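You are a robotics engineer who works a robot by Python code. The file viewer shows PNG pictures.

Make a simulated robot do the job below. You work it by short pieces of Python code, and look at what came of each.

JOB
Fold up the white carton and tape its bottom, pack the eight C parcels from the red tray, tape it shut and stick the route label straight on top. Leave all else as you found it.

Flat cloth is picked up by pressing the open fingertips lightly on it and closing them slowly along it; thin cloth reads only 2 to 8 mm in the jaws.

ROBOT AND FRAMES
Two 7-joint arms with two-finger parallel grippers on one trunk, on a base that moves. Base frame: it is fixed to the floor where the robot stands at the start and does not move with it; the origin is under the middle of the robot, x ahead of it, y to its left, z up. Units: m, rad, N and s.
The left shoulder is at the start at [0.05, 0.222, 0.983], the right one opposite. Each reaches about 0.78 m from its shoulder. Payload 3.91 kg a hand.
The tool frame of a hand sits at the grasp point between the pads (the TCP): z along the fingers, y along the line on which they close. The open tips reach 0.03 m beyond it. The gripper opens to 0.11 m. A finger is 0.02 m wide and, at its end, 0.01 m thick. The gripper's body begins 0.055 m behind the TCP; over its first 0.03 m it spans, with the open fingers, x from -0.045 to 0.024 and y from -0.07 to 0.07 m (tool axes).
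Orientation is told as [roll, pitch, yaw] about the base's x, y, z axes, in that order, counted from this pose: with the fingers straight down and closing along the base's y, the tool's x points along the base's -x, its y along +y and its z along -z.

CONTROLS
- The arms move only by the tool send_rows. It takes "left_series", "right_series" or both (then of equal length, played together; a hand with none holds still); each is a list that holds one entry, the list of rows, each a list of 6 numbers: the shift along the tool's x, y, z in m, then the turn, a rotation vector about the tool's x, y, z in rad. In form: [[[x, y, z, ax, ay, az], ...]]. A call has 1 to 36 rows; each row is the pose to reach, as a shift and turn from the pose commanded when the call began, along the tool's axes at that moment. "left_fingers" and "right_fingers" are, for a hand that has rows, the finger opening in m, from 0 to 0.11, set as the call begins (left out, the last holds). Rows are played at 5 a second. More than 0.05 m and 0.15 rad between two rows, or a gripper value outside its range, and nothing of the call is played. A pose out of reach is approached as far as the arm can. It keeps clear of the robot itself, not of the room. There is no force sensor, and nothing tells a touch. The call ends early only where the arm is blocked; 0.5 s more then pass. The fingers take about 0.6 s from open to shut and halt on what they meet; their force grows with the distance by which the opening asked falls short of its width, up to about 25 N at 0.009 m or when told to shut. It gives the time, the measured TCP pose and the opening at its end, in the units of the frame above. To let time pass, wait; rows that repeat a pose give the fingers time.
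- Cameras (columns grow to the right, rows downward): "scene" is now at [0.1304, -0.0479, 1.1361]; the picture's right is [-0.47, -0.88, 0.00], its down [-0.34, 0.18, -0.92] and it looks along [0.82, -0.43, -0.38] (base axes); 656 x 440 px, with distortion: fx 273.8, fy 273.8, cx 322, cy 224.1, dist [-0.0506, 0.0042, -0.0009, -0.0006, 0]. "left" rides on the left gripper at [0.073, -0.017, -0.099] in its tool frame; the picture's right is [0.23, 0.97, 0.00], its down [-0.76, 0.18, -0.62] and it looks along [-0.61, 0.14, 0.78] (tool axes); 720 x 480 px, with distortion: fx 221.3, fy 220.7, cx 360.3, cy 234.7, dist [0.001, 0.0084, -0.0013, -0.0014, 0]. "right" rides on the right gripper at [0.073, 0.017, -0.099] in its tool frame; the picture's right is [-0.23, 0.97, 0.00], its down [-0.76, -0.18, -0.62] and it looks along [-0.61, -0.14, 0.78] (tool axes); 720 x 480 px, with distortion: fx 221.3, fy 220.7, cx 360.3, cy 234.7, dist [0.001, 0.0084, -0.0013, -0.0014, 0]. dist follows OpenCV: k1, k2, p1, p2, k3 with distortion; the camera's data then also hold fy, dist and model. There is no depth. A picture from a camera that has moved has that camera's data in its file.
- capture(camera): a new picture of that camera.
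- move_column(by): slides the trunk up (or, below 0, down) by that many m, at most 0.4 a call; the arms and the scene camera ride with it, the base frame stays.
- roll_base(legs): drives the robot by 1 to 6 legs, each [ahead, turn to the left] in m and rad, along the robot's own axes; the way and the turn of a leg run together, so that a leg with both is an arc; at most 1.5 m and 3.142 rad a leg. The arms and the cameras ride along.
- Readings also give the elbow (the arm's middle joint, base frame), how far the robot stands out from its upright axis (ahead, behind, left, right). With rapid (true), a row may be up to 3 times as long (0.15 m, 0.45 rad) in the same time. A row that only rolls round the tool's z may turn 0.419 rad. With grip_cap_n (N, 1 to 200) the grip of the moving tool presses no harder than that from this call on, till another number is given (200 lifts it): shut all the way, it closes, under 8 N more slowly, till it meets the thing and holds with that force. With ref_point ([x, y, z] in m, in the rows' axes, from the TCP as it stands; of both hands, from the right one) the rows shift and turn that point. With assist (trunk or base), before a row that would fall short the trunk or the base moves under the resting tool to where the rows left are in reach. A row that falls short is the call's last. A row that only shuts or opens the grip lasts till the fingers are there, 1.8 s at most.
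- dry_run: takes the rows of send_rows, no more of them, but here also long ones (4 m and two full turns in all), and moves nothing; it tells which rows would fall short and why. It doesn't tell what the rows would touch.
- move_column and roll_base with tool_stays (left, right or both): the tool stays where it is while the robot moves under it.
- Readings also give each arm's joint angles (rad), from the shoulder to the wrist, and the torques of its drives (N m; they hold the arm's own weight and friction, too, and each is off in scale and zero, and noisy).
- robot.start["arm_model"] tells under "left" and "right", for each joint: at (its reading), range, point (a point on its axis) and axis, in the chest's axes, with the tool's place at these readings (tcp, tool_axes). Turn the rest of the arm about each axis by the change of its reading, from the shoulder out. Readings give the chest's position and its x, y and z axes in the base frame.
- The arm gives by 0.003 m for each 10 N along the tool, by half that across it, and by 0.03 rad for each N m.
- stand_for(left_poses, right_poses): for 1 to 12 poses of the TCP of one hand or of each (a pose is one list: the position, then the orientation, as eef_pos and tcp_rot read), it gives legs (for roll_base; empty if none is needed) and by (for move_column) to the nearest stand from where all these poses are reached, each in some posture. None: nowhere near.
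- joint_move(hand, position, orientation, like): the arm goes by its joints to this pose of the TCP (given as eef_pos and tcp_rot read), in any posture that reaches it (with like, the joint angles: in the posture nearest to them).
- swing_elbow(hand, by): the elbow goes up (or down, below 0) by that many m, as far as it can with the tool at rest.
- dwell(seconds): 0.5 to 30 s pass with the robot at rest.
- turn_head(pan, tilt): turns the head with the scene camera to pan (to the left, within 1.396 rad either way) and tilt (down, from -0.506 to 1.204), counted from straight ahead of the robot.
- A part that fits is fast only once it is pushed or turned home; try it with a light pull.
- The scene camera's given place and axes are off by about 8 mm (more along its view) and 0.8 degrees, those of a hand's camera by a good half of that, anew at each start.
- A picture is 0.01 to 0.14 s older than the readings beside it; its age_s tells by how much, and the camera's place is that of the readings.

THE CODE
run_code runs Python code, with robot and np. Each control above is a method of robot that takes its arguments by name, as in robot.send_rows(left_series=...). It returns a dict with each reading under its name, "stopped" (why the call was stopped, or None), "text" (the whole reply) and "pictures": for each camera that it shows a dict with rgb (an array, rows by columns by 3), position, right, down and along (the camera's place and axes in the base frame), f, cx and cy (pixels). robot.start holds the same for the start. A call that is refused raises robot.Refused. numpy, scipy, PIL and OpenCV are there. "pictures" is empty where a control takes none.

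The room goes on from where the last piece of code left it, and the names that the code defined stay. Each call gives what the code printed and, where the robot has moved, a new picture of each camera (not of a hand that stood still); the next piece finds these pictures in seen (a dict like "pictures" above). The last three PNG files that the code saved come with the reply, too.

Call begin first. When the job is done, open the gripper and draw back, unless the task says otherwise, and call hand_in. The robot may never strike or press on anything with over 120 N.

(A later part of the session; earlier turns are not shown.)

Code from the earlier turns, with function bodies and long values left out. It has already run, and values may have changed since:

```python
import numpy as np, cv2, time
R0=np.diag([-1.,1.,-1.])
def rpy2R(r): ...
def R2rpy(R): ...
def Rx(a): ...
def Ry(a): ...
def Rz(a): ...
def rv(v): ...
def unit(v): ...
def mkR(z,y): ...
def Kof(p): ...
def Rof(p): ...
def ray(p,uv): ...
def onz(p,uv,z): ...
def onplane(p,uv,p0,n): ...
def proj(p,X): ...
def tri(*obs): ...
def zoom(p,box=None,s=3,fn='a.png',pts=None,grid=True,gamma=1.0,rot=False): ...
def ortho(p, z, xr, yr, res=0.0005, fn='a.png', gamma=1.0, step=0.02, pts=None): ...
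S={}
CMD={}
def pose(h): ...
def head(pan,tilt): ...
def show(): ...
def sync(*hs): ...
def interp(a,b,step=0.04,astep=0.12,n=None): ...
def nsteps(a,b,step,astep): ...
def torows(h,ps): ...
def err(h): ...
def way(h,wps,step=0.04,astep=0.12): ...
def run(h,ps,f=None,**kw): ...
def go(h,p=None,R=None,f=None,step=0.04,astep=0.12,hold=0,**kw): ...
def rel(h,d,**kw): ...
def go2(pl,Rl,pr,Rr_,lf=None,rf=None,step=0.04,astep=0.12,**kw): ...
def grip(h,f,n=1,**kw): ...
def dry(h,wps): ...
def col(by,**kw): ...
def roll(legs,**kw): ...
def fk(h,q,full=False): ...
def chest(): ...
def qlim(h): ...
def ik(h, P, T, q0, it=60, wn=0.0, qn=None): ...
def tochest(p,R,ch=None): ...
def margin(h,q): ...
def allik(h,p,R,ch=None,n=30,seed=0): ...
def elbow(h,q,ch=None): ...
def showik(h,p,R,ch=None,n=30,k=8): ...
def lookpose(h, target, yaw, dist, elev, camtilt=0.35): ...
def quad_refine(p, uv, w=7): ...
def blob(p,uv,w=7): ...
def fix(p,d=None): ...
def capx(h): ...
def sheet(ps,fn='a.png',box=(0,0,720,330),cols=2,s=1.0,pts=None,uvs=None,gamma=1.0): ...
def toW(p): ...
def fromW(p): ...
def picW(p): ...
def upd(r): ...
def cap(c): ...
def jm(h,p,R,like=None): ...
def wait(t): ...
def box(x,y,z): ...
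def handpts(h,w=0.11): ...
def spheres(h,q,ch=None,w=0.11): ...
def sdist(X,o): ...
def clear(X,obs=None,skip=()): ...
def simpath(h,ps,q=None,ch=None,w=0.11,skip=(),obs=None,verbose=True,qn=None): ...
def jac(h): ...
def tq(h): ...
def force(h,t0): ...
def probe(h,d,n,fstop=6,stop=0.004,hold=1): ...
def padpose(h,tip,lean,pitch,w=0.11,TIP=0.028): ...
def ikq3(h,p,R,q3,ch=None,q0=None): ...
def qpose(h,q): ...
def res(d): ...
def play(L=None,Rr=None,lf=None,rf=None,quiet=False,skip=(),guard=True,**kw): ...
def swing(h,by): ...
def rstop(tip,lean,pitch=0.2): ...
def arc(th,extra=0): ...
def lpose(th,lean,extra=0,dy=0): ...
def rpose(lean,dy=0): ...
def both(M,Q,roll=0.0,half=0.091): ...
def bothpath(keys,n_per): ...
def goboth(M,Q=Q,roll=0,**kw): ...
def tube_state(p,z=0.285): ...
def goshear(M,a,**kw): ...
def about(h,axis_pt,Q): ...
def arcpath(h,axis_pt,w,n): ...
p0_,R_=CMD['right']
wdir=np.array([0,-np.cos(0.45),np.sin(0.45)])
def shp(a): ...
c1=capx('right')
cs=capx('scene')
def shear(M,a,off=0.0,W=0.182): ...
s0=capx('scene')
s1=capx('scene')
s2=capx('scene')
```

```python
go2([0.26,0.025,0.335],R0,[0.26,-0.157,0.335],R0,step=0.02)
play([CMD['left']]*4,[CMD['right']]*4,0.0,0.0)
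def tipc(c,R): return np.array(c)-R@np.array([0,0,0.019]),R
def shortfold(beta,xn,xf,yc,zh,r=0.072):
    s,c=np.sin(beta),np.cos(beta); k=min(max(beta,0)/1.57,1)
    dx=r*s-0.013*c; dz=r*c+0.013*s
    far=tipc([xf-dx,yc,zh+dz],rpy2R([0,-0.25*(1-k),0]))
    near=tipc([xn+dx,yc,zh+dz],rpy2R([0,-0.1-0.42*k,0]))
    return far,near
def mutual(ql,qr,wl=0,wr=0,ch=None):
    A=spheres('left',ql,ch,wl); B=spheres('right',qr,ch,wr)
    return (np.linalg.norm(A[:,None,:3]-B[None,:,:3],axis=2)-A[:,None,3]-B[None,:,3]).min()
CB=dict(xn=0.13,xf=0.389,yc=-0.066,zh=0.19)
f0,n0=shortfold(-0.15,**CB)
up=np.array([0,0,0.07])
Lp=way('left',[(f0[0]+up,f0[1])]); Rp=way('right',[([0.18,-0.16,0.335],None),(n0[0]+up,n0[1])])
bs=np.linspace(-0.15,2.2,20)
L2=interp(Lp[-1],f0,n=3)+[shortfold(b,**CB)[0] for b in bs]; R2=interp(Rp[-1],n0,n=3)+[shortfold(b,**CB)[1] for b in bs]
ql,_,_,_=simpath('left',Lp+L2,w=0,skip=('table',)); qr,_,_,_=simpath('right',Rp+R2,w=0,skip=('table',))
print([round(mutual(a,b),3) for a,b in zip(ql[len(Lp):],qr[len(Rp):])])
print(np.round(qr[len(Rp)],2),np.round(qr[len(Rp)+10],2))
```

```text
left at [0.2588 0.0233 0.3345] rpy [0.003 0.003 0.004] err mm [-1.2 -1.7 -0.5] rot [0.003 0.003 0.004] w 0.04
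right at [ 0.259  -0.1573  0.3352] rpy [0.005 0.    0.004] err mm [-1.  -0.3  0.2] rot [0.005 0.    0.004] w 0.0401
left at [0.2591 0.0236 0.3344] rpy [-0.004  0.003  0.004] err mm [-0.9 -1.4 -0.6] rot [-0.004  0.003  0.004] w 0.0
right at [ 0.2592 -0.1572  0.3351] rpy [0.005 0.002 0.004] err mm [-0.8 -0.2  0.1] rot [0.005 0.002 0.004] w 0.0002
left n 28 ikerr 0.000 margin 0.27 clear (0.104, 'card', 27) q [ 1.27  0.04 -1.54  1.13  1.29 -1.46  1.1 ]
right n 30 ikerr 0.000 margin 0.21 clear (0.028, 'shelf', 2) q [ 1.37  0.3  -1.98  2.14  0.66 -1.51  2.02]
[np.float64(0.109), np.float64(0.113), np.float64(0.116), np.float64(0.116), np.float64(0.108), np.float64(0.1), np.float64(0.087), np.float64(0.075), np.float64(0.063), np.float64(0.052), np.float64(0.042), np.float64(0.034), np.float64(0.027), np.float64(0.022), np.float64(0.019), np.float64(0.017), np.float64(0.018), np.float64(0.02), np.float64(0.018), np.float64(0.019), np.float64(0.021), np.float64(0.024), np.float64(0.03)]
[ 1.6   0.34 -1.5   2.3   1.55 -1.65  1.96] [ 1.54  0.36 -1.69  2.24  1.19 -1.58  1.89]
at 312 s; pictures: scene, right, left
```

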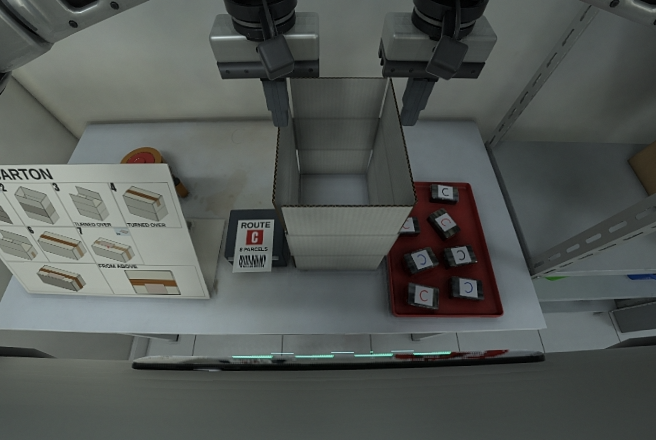

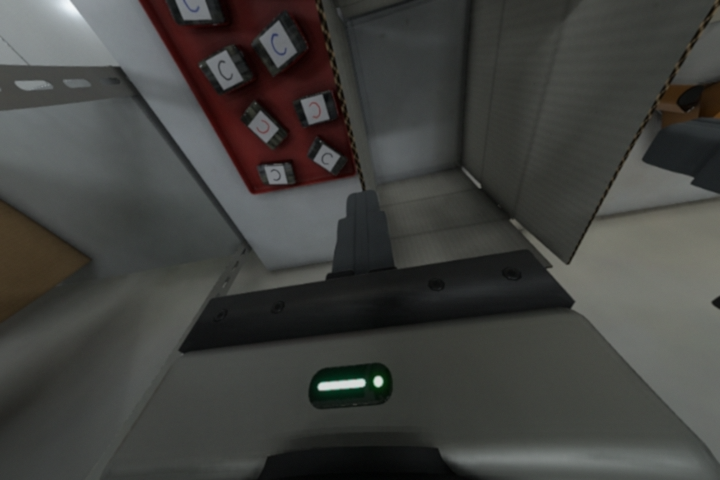

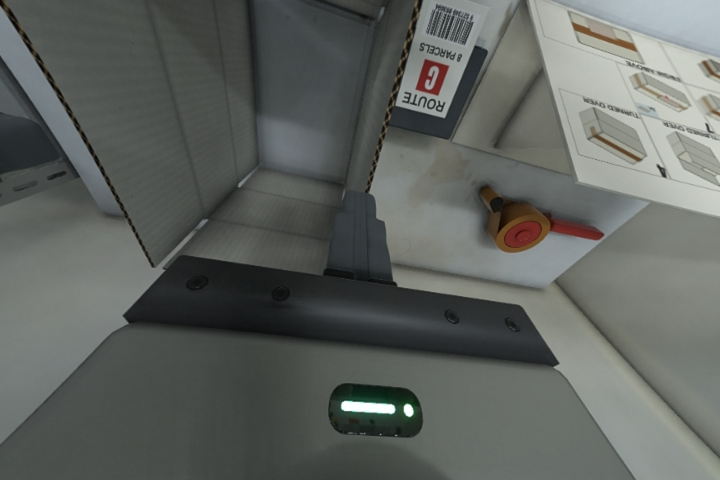

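```python
def shortfold(beta,xn,xf,yc,zh,r=0.067):
    s,c=np.sin(beta),np.cos(beta); k=min(max(beta,0)/1.4,1)
    dx=r*s-0.013*c; dz=r*c+0.013*s
    far=tipc([xf-dx,yc,zh+dz],rpy2R([0,-0.2*(1-k),0]))
    near=tipc([xn+dx,yc,zh+dz],rpy2R([0,-0.1-0.47*k,0]))
    return far,near
f0,n0=shortfold(-0.18,**CB)
go('right',[0.17,-0.11,0.34],None); go('right',n0[0]+up,n0[1]); go('left',f0[0]+up,f0[1])
go2(*f0,*n0,step=0.015)
shots=[capx('scene')]
def dofold(bs,**cb):
    P=[shortfold(b,**cb) for b in bs]; return play([p[0] for p in P],[p[1] for p in P])
tl,tr=tq('left'),tq('right')
dofold(np.linspace(-0.1,0.3,5),**CB); shots.append(capx('scene')); print(force('left',tl),force('right',tr))
dofold(np.linspace(0.4,0.8,5),**CB); shots.append(capx('scene'))
sheet(shots,box=(220,40,470,310),s=2.3,cols=3,gamma=0.8)
```

```text
right at [ 0.1691 -0.1105  0.3412] rpy [0.004 0.    0.001] err mm [-0.9 -0.5  1.2] rot [0.004 0.    0.001] w 0.0002
right at [ 0.1023 -0.0661  0.3435] rpy [ 0.003 -0.101  0.002] err mm [-1.  -0.1  1. ] rot [ 0.003 -0.001  0.002] w 0.0002
left at [ 0.4079 -0.0668  0.3425] rpy [ 0.005 -0.193  0.003] err mm [-2.1 -0.8  0.3] rot [0.005 0.007 0.004] w 0.0
left at [ 0.41   -0.0658  0.2713] rpy [ 0.003 -0.196  0.003] err mm [-0.   0.2 -0.9] rot [0.003 0.004 0.004] w 0.0
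right at [ 0.1031 -0.0651  0.2718] rpy [ 0.004 -0.097  0.004] err mm [-0.2  0.9 -0.7] rot [0.004 0.003 0.004] w 0.0002
left at [ 0.3787 -0.0654  0.2762] rpy [ 0.005 -0.169  0.001] err mm [ 0.1  0.6 -0.4] rot [ 0.005 -0.012  0.002] w 0.0
right at [ 0.1319 -0.0655  0.2757] rpy [ 0.003 -0.2   -0.003] err mm [-1.7  0.5 -0.8] rot [ 0.003  0.001 -0.002] w 0.0002
[3.2326 0.1741 1.7562] [-3.8341  0.678  -0.3058]
left at [ 0.3489 -0.0663  0.2653] rpy [-0.001 -0.088 -0.003] err mm [ 0.5 -0.3  0.4] rot [-0.001 -0.002 -0.003] w 0.0
right at [ 0.1606 -0.0659  0.2637] rpy [-0.003 -0.361  0.005] err mm [-1.6  0.1 -0. ] rot [-0.003  0.008  0.004] w 0.0002
at 319 s; pictures: scene, right, left, a.png
```

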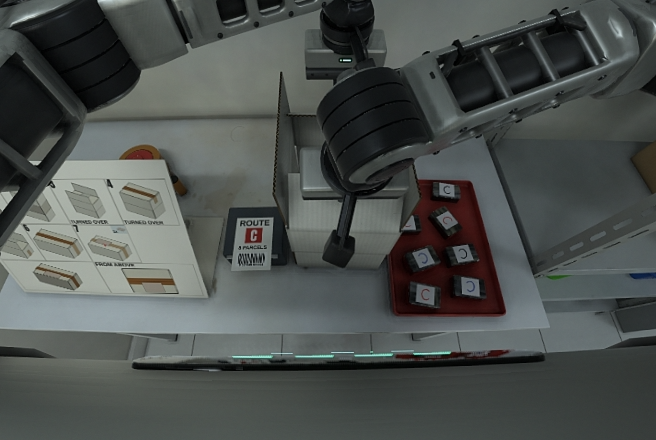

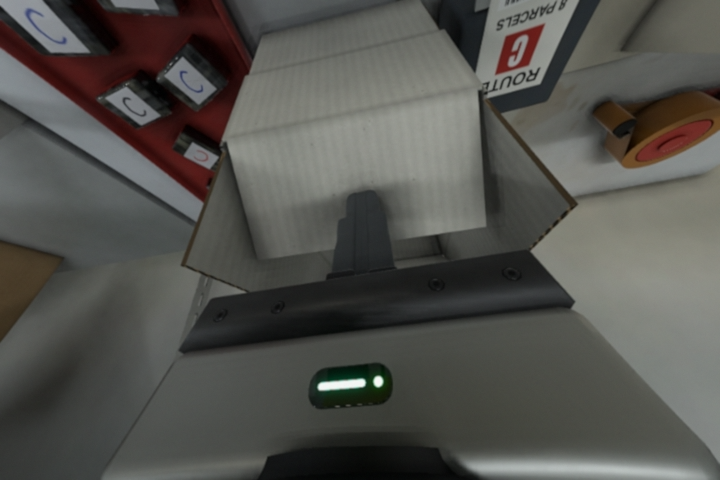

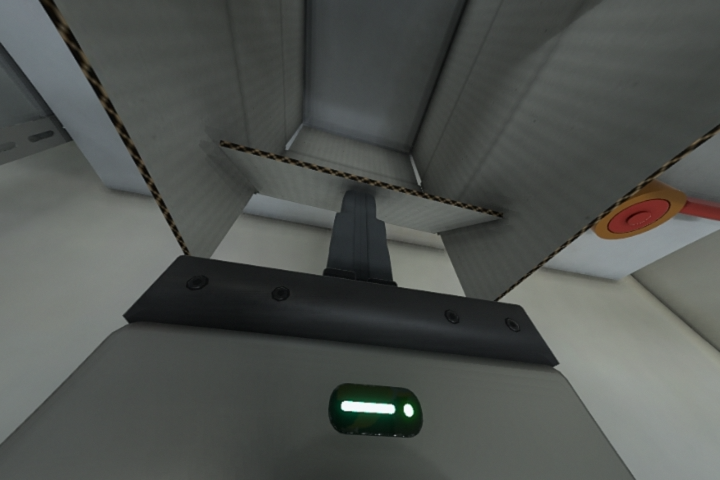

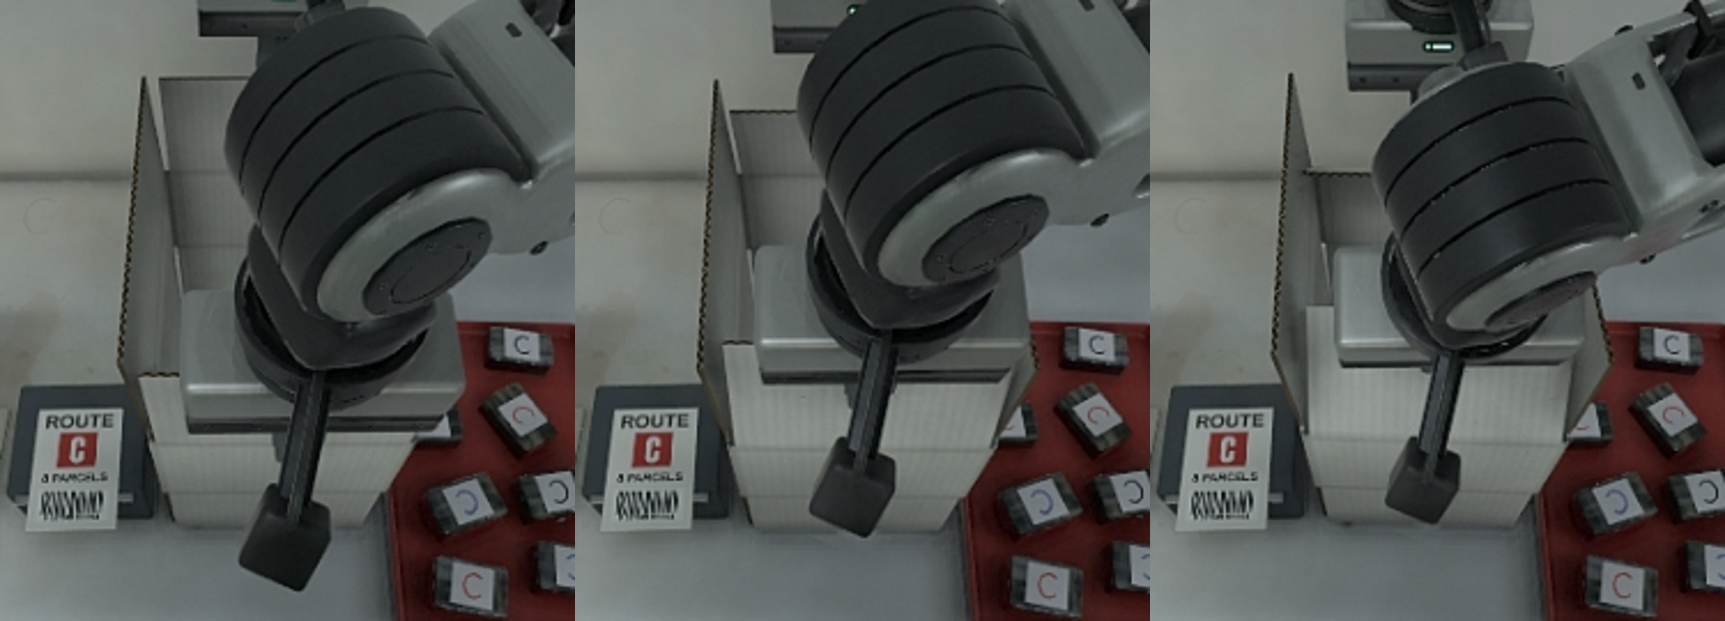

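```python
dofold(np.linspace(0.9,1.57,7),**CB); shots=[capx('scene')]; h1=capx('left')
dofold(np.linspace(1.65,2.15,6),**CB); shots.append(capx('scene')); h2=capx('left'); h2r=capx('right')
wait(1.0)
dofold(np.linspace(2.0,0.9,8),**CB); h3=capx('left'); h3r=capx('right')
go2([0.34,-0.03,0.36],R0,[0.15,-0.10,0.35],rpy2R([0,-0.3,0])); wait(0.5); shots.append(capx('scene'))
sheet(shots,box=(220,40,470,310),s=2.3,cols=3,gamma=0.8); sheet([h2,h2r,h3,h3r],'b.png',s=1.1)
```

```text
left at [ 0.3213 -0.0679  0.2211] rpy [0.003 0.002 0.004] err mm [-0.7 -1.9 -1. ] rot [0.003 0.002 0.004] w 0.0
right at [ 0.1869 -0.0641  0.2207] rpy [ 0.002 -0.574  0.002] err mm [0.2 1.9 1.7] rot [ 0.002 -0.004  0.003] w 0.0002
left at [ 0.3244 -0.0673  0.1827] rpy [0.003 0.004 0.004] err mm [-1.4 -1.3 -0.5] rot [0.003 0.004 0.004] w 0.0
right at [ 0.1849 -0.0661  0.1812] rpy [-0.001 -0.581  0.002] err mm [ 2.  -0.1  1. ] rot [-0.001 -0.011  0.001] w 0.0002
left at [ 0.3429 -0.0664  0.2587] rpy [ 0.002 -0.068  0.005] err mm [-0.3 -0.4 -2.1] rot [0.002 0.003 0.005] w 0.0
right at [ 0.1662 -0.0646  0.2596] rpy [ 0.002 -0.405  0.003] err mm [-0.8  1.4  0.3] rot [ 0.002 -0.003  0.004] w 0.0002
left at [ 0.3385 -0.03    0.3595] rpy [ 0.001  0.004 -0.001] err mm [-1.5  0.  -0.5] rot [ 0.001  0.004 -0.001] w 0.0
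right at [ 0.1505 -0.0989  0.3506] rpy [ 0.002 -0.307  0.004] err mm [0.5 1.1 0.6] rot [ 0.002 -0.007  0.005] w 0.0002
at 328 s; pictures: scene, right, left, a.png, b.png
```

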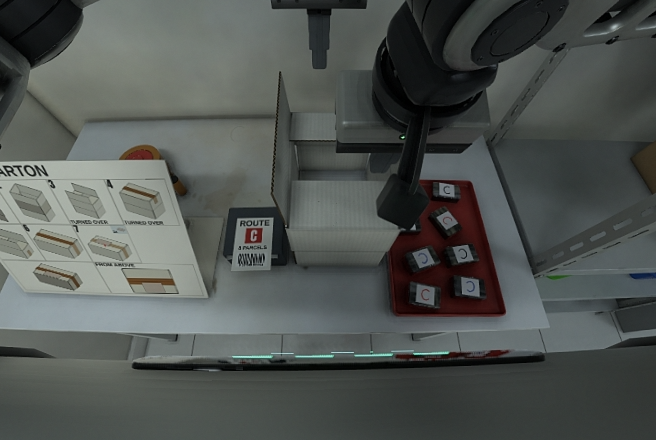

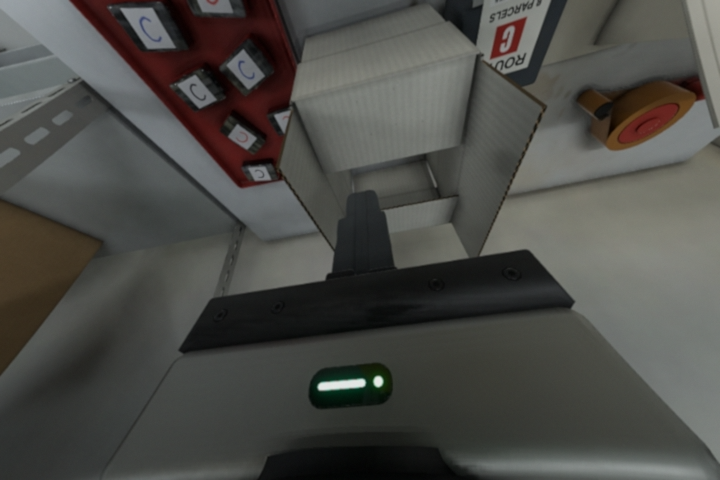

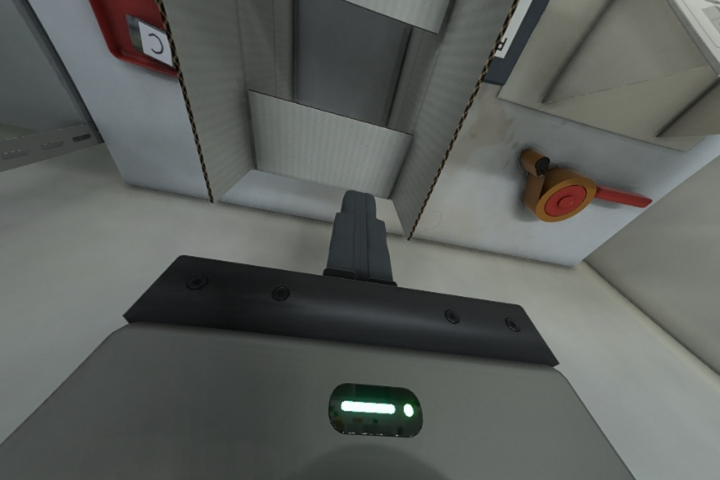

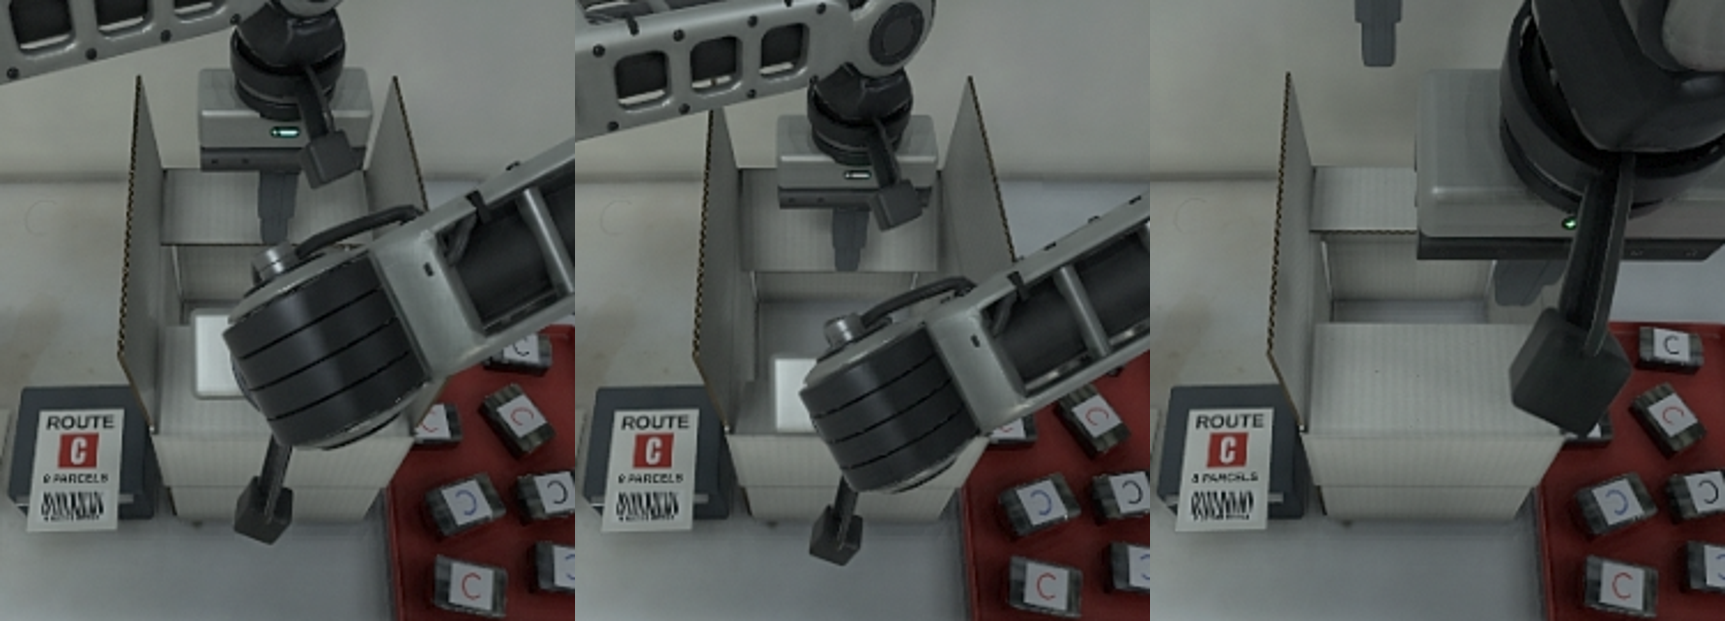

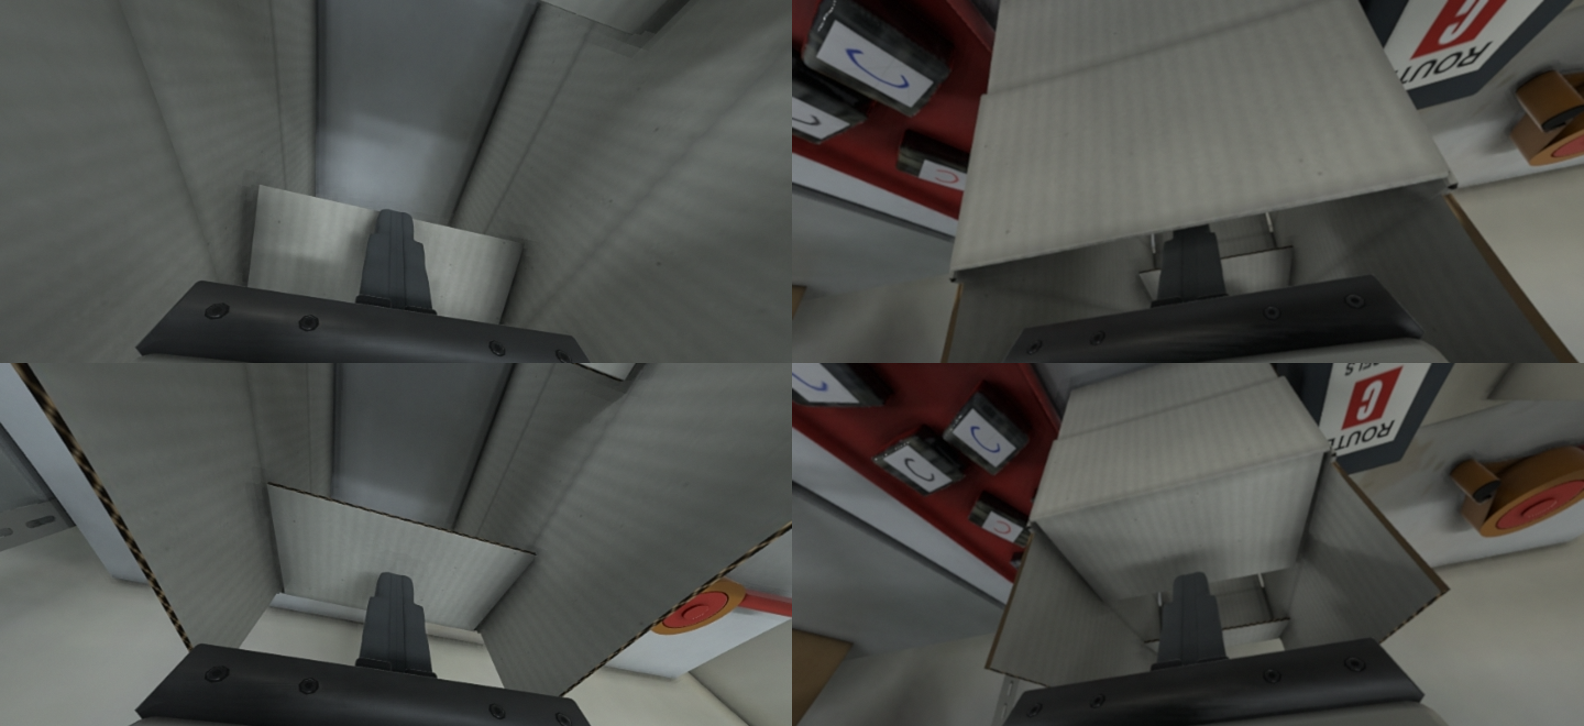

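```python
cl=capx('left'); cr=capx('right'); cs=capx('scene')
zoom(cs,(250,55,420,280),5,'a.png',gamma=0.8); zoom(cl,(170,0,530,260),4,'b.png',gamma=0.8); zoom(cr,(250,0,570,270),4,'c.png',gamma=0.8)
```

```text
at 328 s; pictures: a.png, b.png, c.png
```

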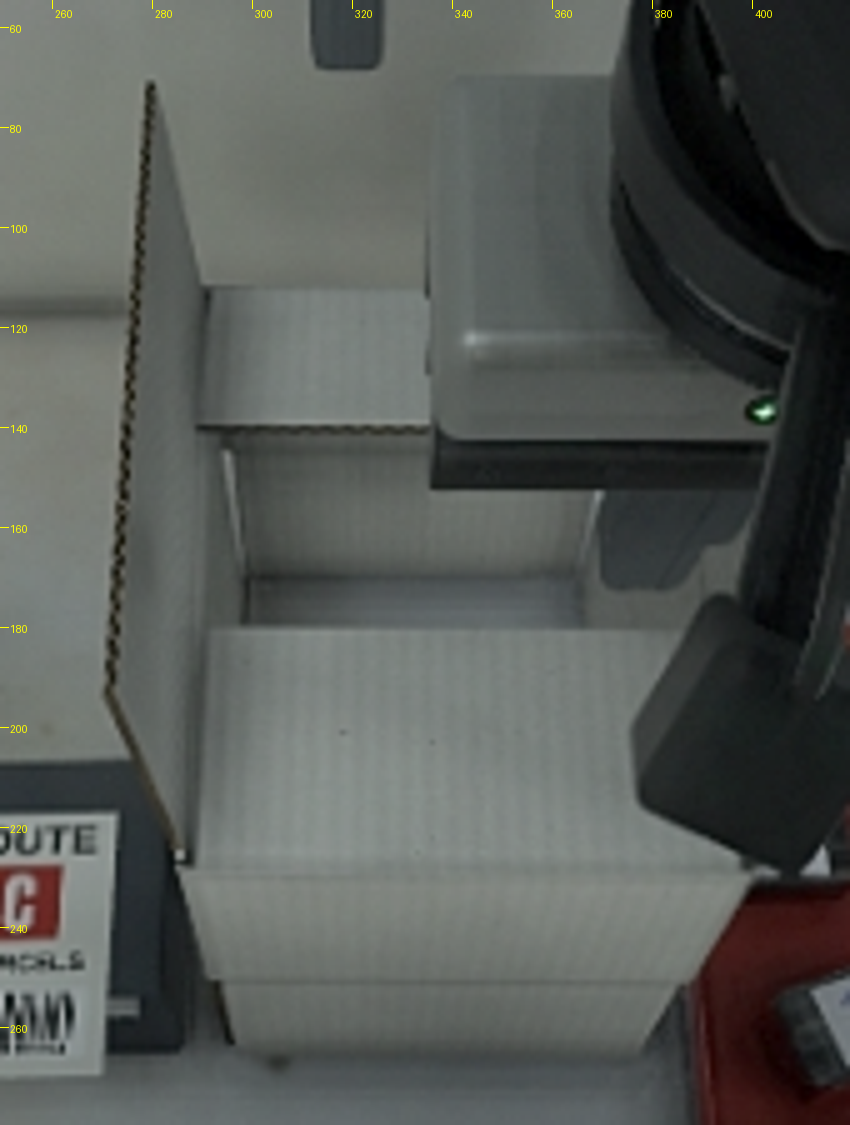

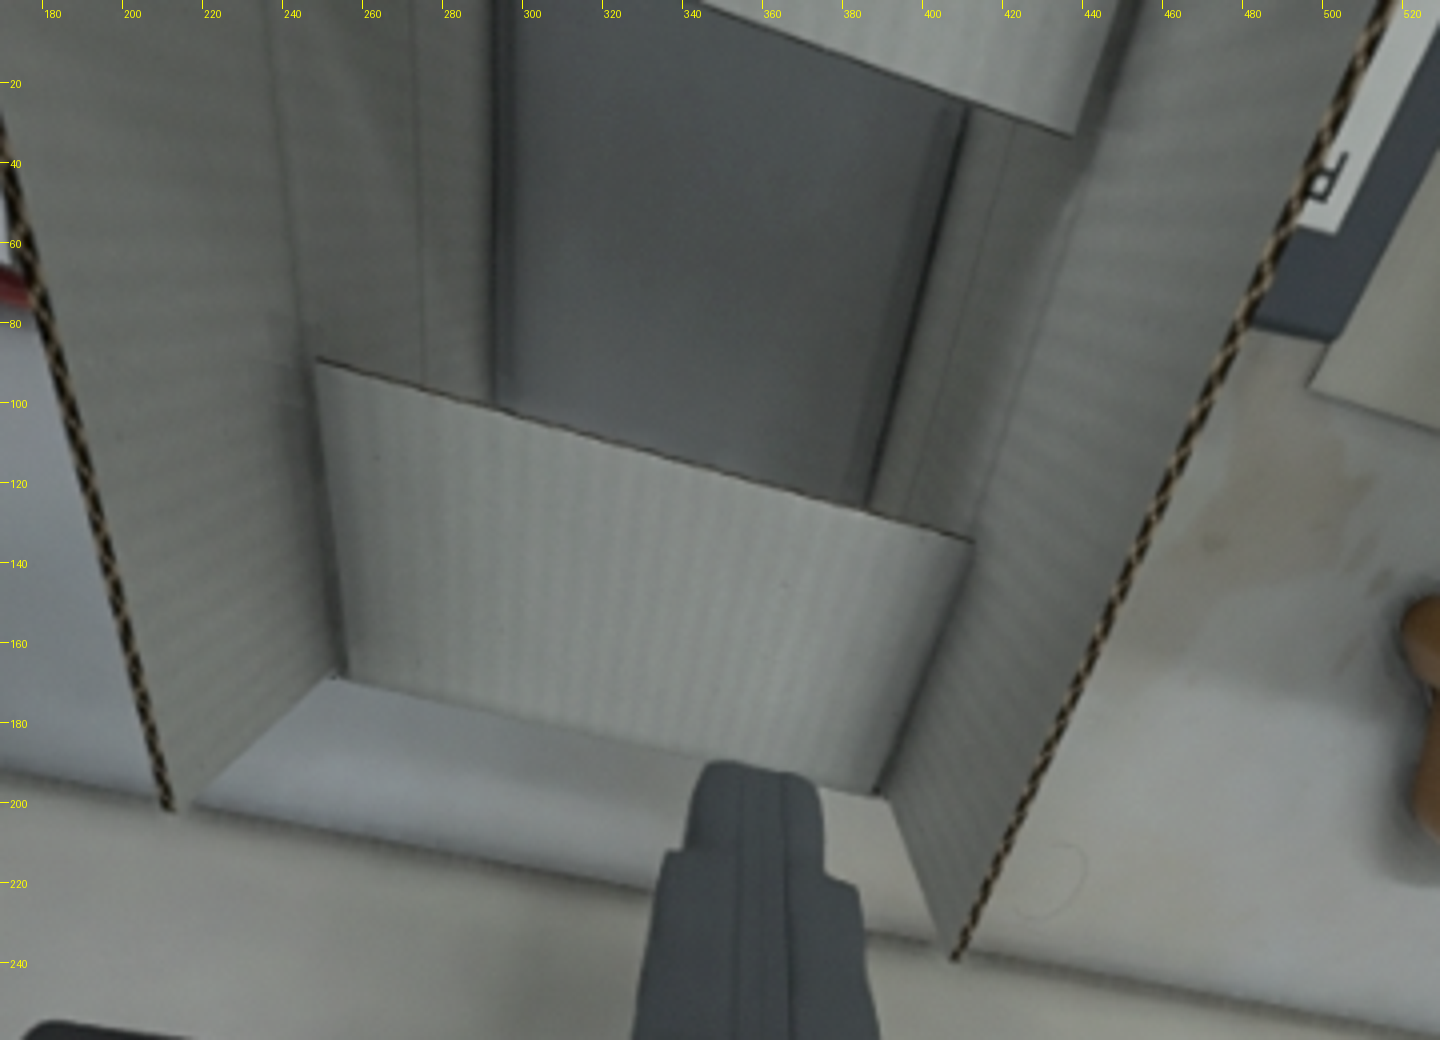

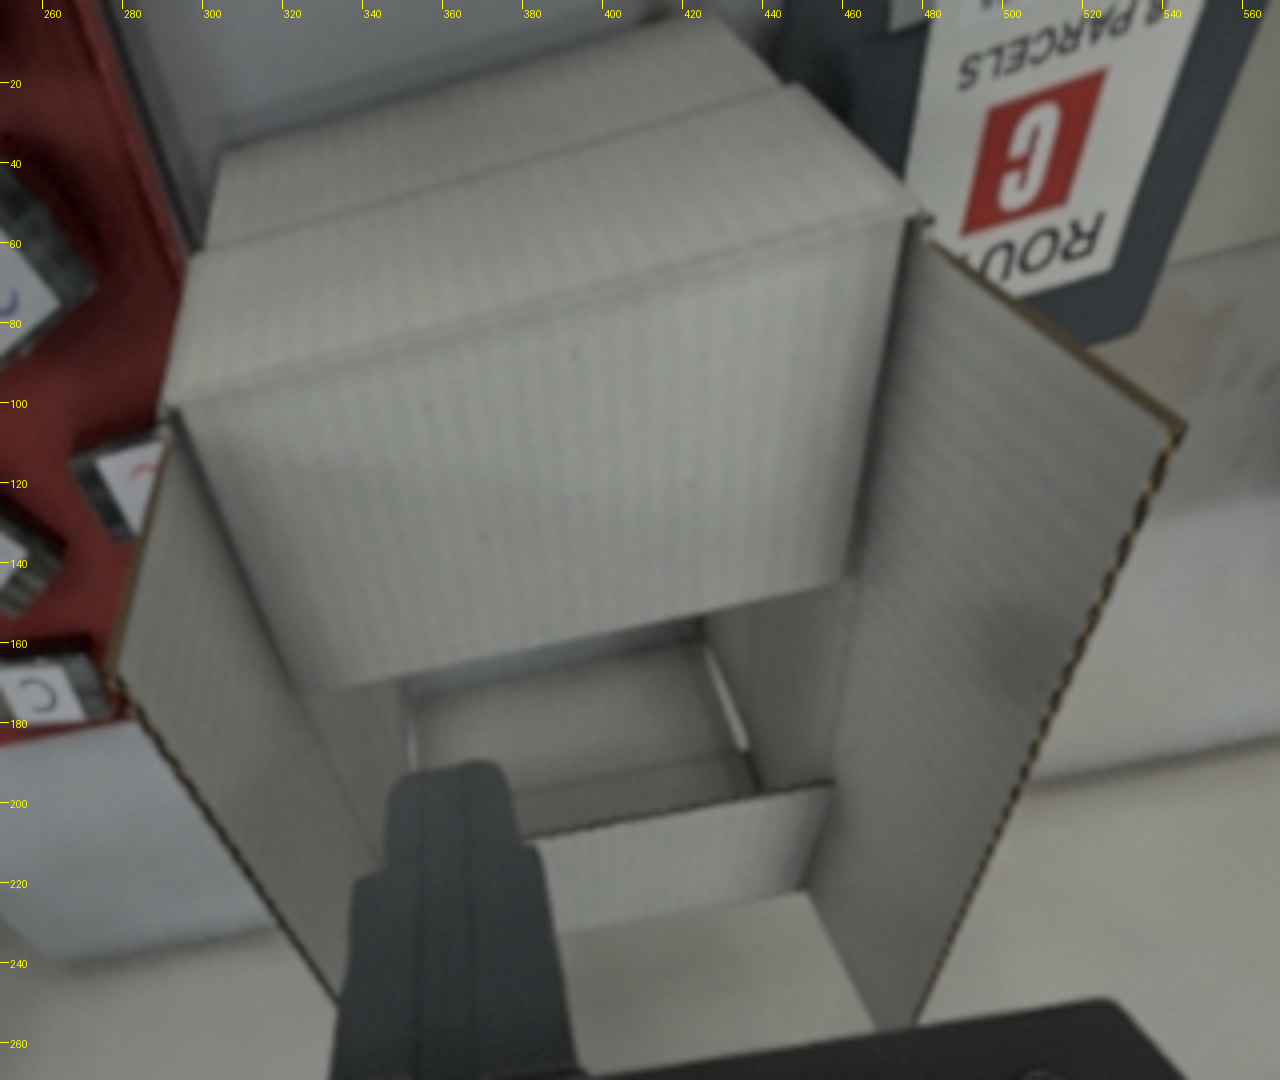

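```python
print('far tip L',tri((cs,(289,140)),(cl,(413,134.5)),(cr,(457.5,194.5))))
print('far hinge L',tri((cs,(291,112)),(cl,(388.5,198)),(cr,(451,222))))
print('near tip L',tri((cs,(291.5,180.5)),(cl,(438,33.5)),(cr,(461,144))))
print('near top L',tri((cs,(285.5,229)),(cr,(479.5,52.5))))
print('near top R',tri((cs,(400.5,229)),(cr,(290,101))))
print('L flap near top',tri((cs,(271,193)),(cr,(545.5,106))))
print('L flap far top',tri((cs,(279.7,71)),(cl,(408,239.5))))
```

```text
far tip L (array([0.317 , 0.0271, 0.1978]), [0.0016, 0.0007, 0.0014])
far hinge L (array([0.4073, 0.0292, 0.1847]), [0.0019, 0.0011, 0.0028])
near tip L (array([0.2317, 0.0203, 0.1903]), [0.0013, 0.0004, 0.0012])
near top L (array([0.1419, 0.0259, 0.1836]), [0.0003, 0.0003])
near top R (array([ 0.1307, -0.153 ,  0.202 ]), [0.0008, 0.0008])
L flap near top (array([0.1446, 0.033 , 0.2828]), [0.0006, 0.0006])
L flap far top (array([0.403 , 0.0387, 0.28  ]), [0.0004, 0.0004])
at 328 s; pictures: none, as the robot has not moved
```

```python
lib11=r'''
def gunR(al):  # columns b,a,c for travel toward -x
    return np.column_stack([[np.cos(al),0,np.sin(al)],[-np.sin(al),0,np.cos(al)],[0,-1,0]])
def gripT(tau,ag=0.195,bg=0.033,cg=0.0):  # tool pose in the gun frame
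    z=np.array([0,-np.sin(tau),-np.cos(tau)]); x=np.array([0,np.cos(tau),-np.sin(tau)])*1.0
    x=np.array([0,np.cos(tau),-np.sin(tau)]); y=np.cross(z,x)
    return np.array([bg,ag,cg]),np.column_stack([x,y,z])
def gun2tool(p,G,gt): return np.array(p)+G@gt[0],G@gt[1]
def mkch(bx,by,hd,z): return np.array([bx,by,z]),Rz(hd)
def trunk(ch):
    c,C=ch; return {'trunk':(c+C@np.array([-0.02,0,-0.1]),C,np.array([0.13,0.15,0.22])),'head':(c+C@np.array([0.03,0,0.17]),C,np.array([0.11,0.1,0.08])),'hip':(c+C@np.array([-0.04,0,-0.45]),C,np.array([0.11,0.17,0.15]))}
'''
open('lib11.py','w').write(lib11); exec(lib11)
gt=gripT(0.7); print(gt[1])
```

```text
[[ 0.      1.      0.    ]
 [ 0.7648  0.     -0.6442]
 [-0.6442  0.     -0.7648]]
at 328 s; pictures: none, as the robot has not moved
```

```python
def gripT(tau,ag=0.195,bg=0.033,cg=0.0,cam=1):
    z=np.array([0,-np.sin(tau),-np.cos(tau)]); x=cam*np.array([0,np.cos(tau),-np.sin(tau)]); y=np.cross(z,x)
    return np.array([bg,ag,cg]),np.column_stack([x,y,z])
def gunsph(p,G):
    P=[[0.033,a,0,0.017] for a in np.linspace(0.16,0.285,6)]+[[0.059+0.03*np.cos(t),0.104+0.03*np.sin(t),0,0.03] for t in np.linspace(0,6.28,7)[:-1]]
    P=np.array(P); return np.c_[P[:,:3]@G.T+p,P[:,3]]
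def tapekeys(xn,xf,ys,zt,a0=0.0,a1=0.95):
    return [((xf+0.012,ys,zt-0.05),a0),((xf+0.006,ys,zt+0.01),a0),((xf-0.07,ys,zt+0.012),a0),((xf-0.14,ys,zt+0.012),a0+0.1),((xn+0.06,ys,zt+0.012),(a0+a1)/2),((xn,ys,zt+0.012),a1*0.9),((xn-0.012,ys,zt-0.05),a1)]
def evalstand(ch,gt,keys,n=8):
    ps=[gun2tool(p,gunR(al),gt) for p,al in keys]
    tr=trunk(ch); cg=min(clear(gunsph(np.array(p),gunR(al)),tr)[0] for p,al in keys)
    best=None
    for q0 in allik('right',*ps[len(ps)//2],ch,n=n)[:5]:
        mid=len(ps)//2; ok=True; mm=9; cc=9; me=0; Q={}
        for seq in (range(mid,len(ps)),range(mid,-1,-1)):
            q=q0; prev=ps[mid]
            for i in seq:
                for pp in interp(prev,ps[i],0.06,0.25):
                    q,e=ik('right',*tochest(*pp,ch),q); me=max(me,e); mm=min(mm,margin('right',q).min())
                X=spheres('right',q,ch,0.025); cc=min(cc,clear(X,skip=('table',))[0],clear(X[:-16],tr)[0],clear(X[-8:],tr)[0]); prev=ps[i]; Q[i]=q
        sc=min(mm,cc*5)-me*50
        if best is None or sc>best[0]: best=(sc,me,mm,cc,Q[0],Q[len(ps)-1])
    return cg,best
t0=time.time()
K=tapekeys(0.138,0.407,-0.063,0.195)
for cam in(1,-1):
  for bx,by,hd in[(-0.165,0.05,0),(-0.165,0.17,0),(-0.22,0.1,0),(-0.2,0.17,-0.3),(-0.2,0.1,0.25)]:
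    cg,b=evalstand(mkch(bx,by,hd,0.48),gripT(0.52,cam=cam),K)
    print(cam,bx,by,hd,'gun',cg,None if b is None else ('err %.3f m %.2f c %.3f'%b[1:4],np.round(b[4],1),np.round(b[5],1)))
print(time.time()-t0)
```

```text
1 -0.165 0.05 0 gun -0.049 ('err 0.103 m 0.00 c 0.049', array([ 1.3,  0.3, -0.8,  0.6, -1.2,  1.5, -1.4]), array([ 1.6,  2.1, -2.6,  2.5, -0.6,  0.6, -3. ]))
1 -0.165 0.17 0 gun 0.066 ('err 0.023 m 0.00 c 0.065', array([ 1.5,  0.3,  2.6,  0. , -1.5, -1.8,  1.3]), array([ 2.7,  1. ,  2. ,  2.5, -2.4, -1. , -1.4]))
1 -0.22 0.1 0 gun 0.01 ('err 0.048 m 0.00 c 0.057', array([ 1.6,  0.4, -1.8,  0.4, -0.2,  1.4, -1.7]), array([ 1.7,  2.1, -2.6,  2.5, -0.6,  0.5, -2.9]))
1 -0.2 0.17 -0.3 gun 0.061 ('err 0.097 m 0.00 c 0.090', array([ 1.5, -0. , -0.8,  0. , -1.4,  1.7, -1.7]), array([-0.5,  0.6,  0.4,  2.4, -1.2,  1.3, -2.2]))
1 -0.2 0.1 0.25 gun 0.019 ('err 0.067 m 0.00 c 0.061', array([-1.2,  2.6,  0.1,  0.9,  0.7,  1.4, -2. ]), array([ 1.5,  2.6, -2.5,  2.5, -0.7,  0.8, -3. ]))
-1 -0.165 0.05 0 gun -0.049 ('err 0.103 m 0.00 c 0.005', array([-1.2,  2.6,  0.7,  1.2,  0.2,  0.9,  1.3]), array([-0.9, -0.1,  0.5,  2.5, -1.5,  1.6,  0.6]))
-1 -0.165 0.17 0 gun 0.066 ('err 0.023 m 0.00 c 0.065', array([1.5, 0.3, 2.6, 0. , 1.6, 1.8, 1.3]), array([ 2.3,  0.8,  2.2,  2.5,  1. ,  1.3, -1.6]))
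-1 -0.22 0.1 0 gun 0.01 ('err 0.047 m 0.00 c 0.058', array([1.5, 0.2, 2.6, 0. , 1.6, 1.7, 1.4]), array([ 1.7,  0. ,  2.5,  2.5,  1.5,  2. , -1.7]))
-1 -0.2 0.17 -0.3 gun 0.061 ('err 0.097 m 0.00 c 0.080', array([ 1.5, -0. ,  2.6,  0. ,  1.5,  1.7,  1.4]), array([ 2. , -0. ,  2.6,  2.4,  1.4,  1.8, -1.4]))
-1 -0.2 0.1 0.25 gun 0.019 ('err 0.067 m 0.00 c 0.049', array([-1.2,  2.6,  0.1,  0.9,  0.7,  1.4,  1.1]), array([ 0.9,  2.1, -2.4,  2.5,  0.4,  0.7, -1. ]))
12.918710231781006
at 328 s; pictures: none, as the robot has not moved
```

```python
print(onz(cl,[(211.5,202),(176,60)],0.283),onz(cr,[(276.5,168),(333,250)],0.283))
go('left',[0.275,0.032,0.34],R0,f=0.04)
go('right',[0.2,-0.13,0.35],rpy2R([0,-0.1,0]),f=0.04); go('right',[0.275,-0.152,0.34],R0)
go2([0.275,0.031,0.255],R0,[0.275,-0.152,0.255],R0,step=0.015)
play([CMD['left']]*5,[CMD['right']]*5,0.0,0.0)
go2([0.275,0.028,0.266],R0,[0.275,-0.155,0.266],R0,step=0.006)
go2([0.185,0.024,0.266],R0,[0.185,-0.158,0.266],R0,step=0.012)
go2([0.185,0.024,0.254],R0,[0.185,-0.158,0.254],R0,step=0.005)
play([CMD['left']]*4,[CMD['right']]*4,0.04,0.04)
go2([0.185,0.024,0.34],R0,[0.185,-0.158,0.34],R0,step=0.02)
head(0,1.2); cs=capx('scene'); ortho(cs,0.285,(0.0,0.36),(-0.22,0.1),res=0.0004,fn='a.png',step=0.02); show()
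```

```text
[[ 0.3984 -0.1581  0.283 ]
 [ 0.2926 -0.1595  0.283 ]] [[ 0.1416 -0.1596  0.283 ]
 [ 0.2737 -0.1573  0.283 ]]
left at [0.2737 0.0305 0.3393] rpy [ 0.001  0.002 -0.001] err mm [-1.3 -1.5 -0.7] rot [ 0.001  0.002 -0.001] w 0.0401
right at [ 0.201  -0.128   0.3492] rpy [ 0.005 -0.1   -0.001] err mm [ 1.   2.  -0.8] rot [ 0.005 -0.    -0.001] w 0.0399
right at [ 0.2762 -0.1504  0.3399] rpy [ 0.004 -0.003 -0.004] err mm [ 1.2  1.6 -0.1] rot [ 0.004 -0.003 -0.004] w 0.0399
left at [0.2743 0.0304 0.2539] rpy [ 0.001  0.002 -0.001] err mm [-0.7 -0.6 -1.1] rot [ 0.001  0.002 -0.001] w 0.0401
right at [ 0.2739 -0.15    0.2537] rpy [ 0.004 -0.005 -0.004] err mm [-1.1  2.  -1.3] rot [ 0.004 -0.005 -0.004] w 0.0399
left at [0.274  0.0312 0.2547] rpy [0.004 0.    0.001] err mm [-1.   0.2 -0.3] rot [0.004 0.    0.001] w 0.0032
right at [ 0.2751 -0.1528  0.2554] rpy [-0.001 -0.003  0.   ] err mm [ 0.1 -0.8  0.4] rot [-0.001 -0.003 -0.   ] w 0.0031
left at [0.2737 0.0281 0.2639] rpy [ 0.006  0.001 -0.003] err mm [-1.3  0.1 -2.1] rot [ 0.006  0.001 -0.003] w 0.0032
right at [ 0.275  -0.1555  0.2655] rpy [-0.003 -0.002 -0.002] err mm [ 0.  -0.5 -0.5] rot [-0.003 -0.002 -0.002] w 0.0031
left at [0.1846 0.0253 0.2641] rpy [ 0.008 -0.001 -0.001] err mm [-0.4  1.3 -1.9] rot [ 0.008 -0.001 -0.001] w 0.0032
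right at [ 0.1846 -0.1593  0.2646] rpy [-0.004 -0.003 -0.002] err mm [-0.4 -1.3 -1.4] rot [-0.004 -0.003 -0.002] w 0.0031
left at [0.1839 0.0238 0.2547] rpy [ 0.007 -0.001 -0.001] err mm [-1.1 -0.2  0.7] rot [ 0.007 -0.001 -0.001] w 0.0032
right at [ 0.1845 -0.158   0.2533] rpy [-0.006 -0.004  0.   ] err mm [-0.5  0.  -0.7] rot [-0.006 -0.004 -0.   ] w 0.0031
left at [0.1848 0.0229 0.2531] rpy [-0.002  0.     0.001] err mm [-0.2 -1.1 -0.9] rot [-0.002 -0.     0.001] w 0.0398
right at [ 0.1848 -0.1568  0.2547] rpy [ 0.003 -0.002 -0.003] err mm [-0.2  1.2  0.7] rot [ 0.003 -0.002 -0.003] w 0.0403
left at [0.1839 0.0239 0.3395] rpy [-0.002  0.     0.001] err mm [-1.1 -0.1 -0.5] rot [-0.002 -0.     0.001] w 0.0398
right at [ 0.1855 -0.1583  0.3391] rpy [ 0.003 -0.002 -0.003] err mm [ 0.5 -0.3 -0.9] rot [ 0.003 -0.002 -0.003] w 0.0403
left [0.1839 0.0239 0.3393] [-0.002  0.     0.001] w 0.0398 q [1.553, 0.478, -1.374, 2.044, 1.644, -1.744, 1.567] elb [0.1626 0.3087 0.4797]
right [ 0.1853 -0.1583  0.3389] [ 0.003 -0.004 -0.003] w 0.0403 q [1.621, 0.721, -1.442, 2.149, 1.689, -1.684, 1.44] elb [ 0.1248 -0.4398  0.4949]
base [-0.1635 -0.0386  0.003 ] chest [-0.1606 -0.0351  0.4785] travel [-0.47, 0.012] t 341.7
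at 342 s; pictures: scene, right, left, a.png
```

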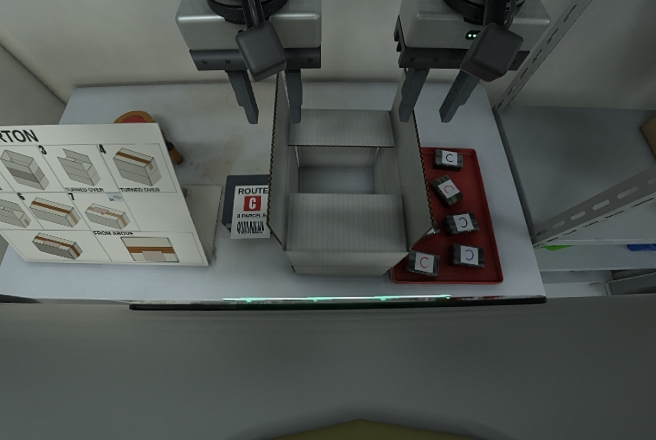

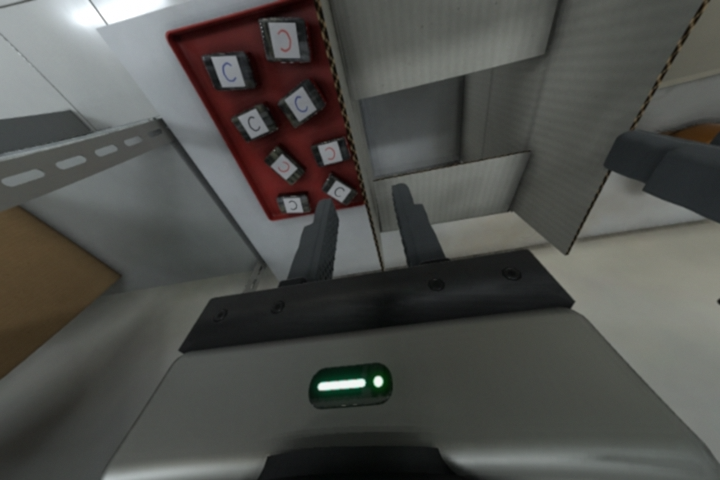

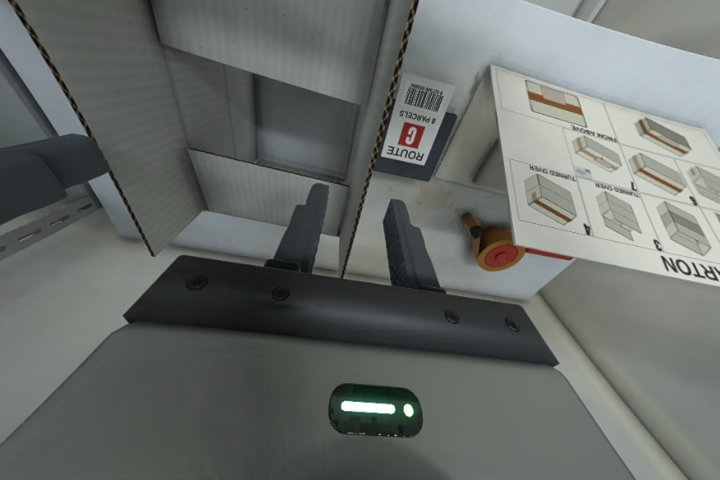

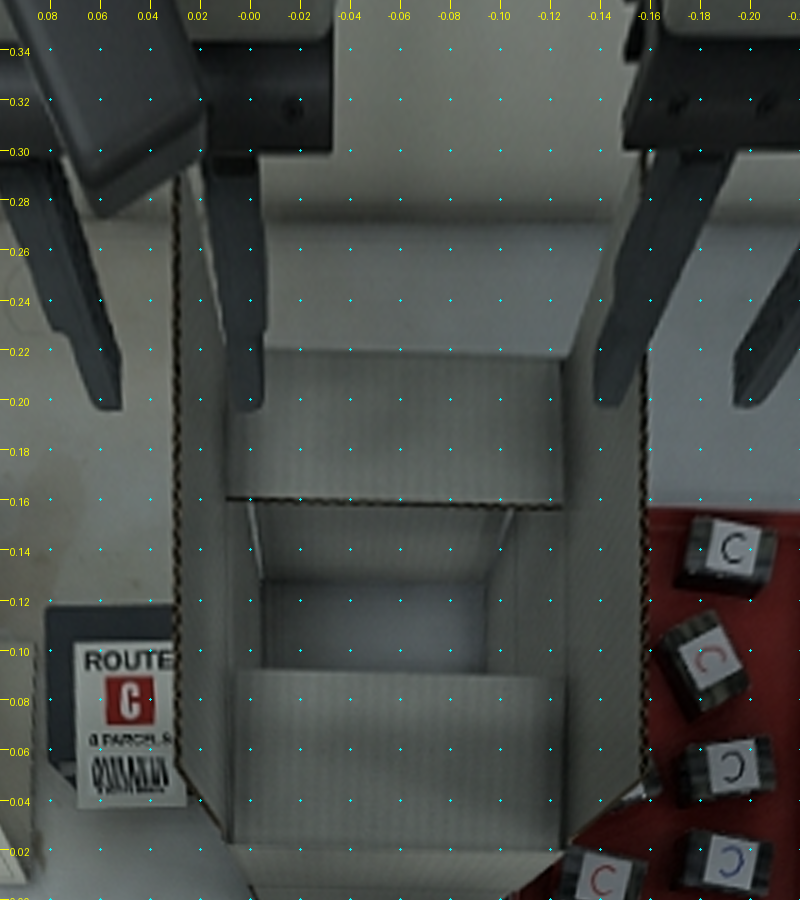

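```python
go2([0.2,0.05,0.37],rpy2R([0,-0.15,0]),[0.2,-0.14,0.37],rpy2R([0,-0.15,0]))
def shift_base(xt,yt,back=0.30,ang=0.8):
    b=S['robot x, y, heading']
    if b[0]>-0.165-back: roll([[-0.165-back-b[0],0]])
    b=S['robot x, y, heading']; dy=yt-b[1]; a=ang*np.sign(dy)
    if abs(dy)>0.008:
        a=np.sign(dy)*min(ang,np.arctan2(abs(dy),0.16))
        roll([[0,a-b[2]]]); b=S['robot x, y, heading']
        roll([[(yt-b[1])/np.sin(b[2]),0]]); b=S['robot x, y, heading']
        roll([[0,-b[2]]])
    b=S['robot x, y, heading']; roll([[xt-b[0],-b[2]]])
shift_base(-0.168,0.16); show()
```

```text
left at [0.1988 0.051  0.3696] rpy [-0.004 -0.152 -0.002] err mm [-1.2  1.  -0.4] rot [-0.004 -0.002 -0.003] w 0.0398
right at [ 0.2001 -0.14    0.3705] rpy [ 0.001 -0.154 -0.001] err mm [0.1 0.  0.5] rot [ 0.001 -0.004 -0.001] w 0.0403
base [-0.4613 -0.0369  0.004 ]
base [-0.4639 -0.037   0.816 ]
base [-0.2714  0.1625  0.81  ]
base [-0.2749  0.1585  0.009 ]
base [-0.1677  0.1636  0.005 ]
left [0.1907 0.2457 0.3692] [-0.003 -0.15  -0.001] w 0.0398 q [1.618, 0.567, -1.333, 2.114, 1.59, -1.77, 1.536] elb [0.1428 0.528  0.4943]
right [0.1925 0.0573 0.3696] [ 0.002 -0.151 -0.004] w 0.0403 q [1.691, 0.658, -1.41, 2.145, 1.627, -1.702, 1.494] elb [ 0.128  -0.2272  0.5137]
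base [-0.1677  0.1636  0.005 ] chest [-0.1682  0.1606  0.4786] travel [-0.473, 0.009] t 353.3
at 353 s; pictures: scene, right, left
```

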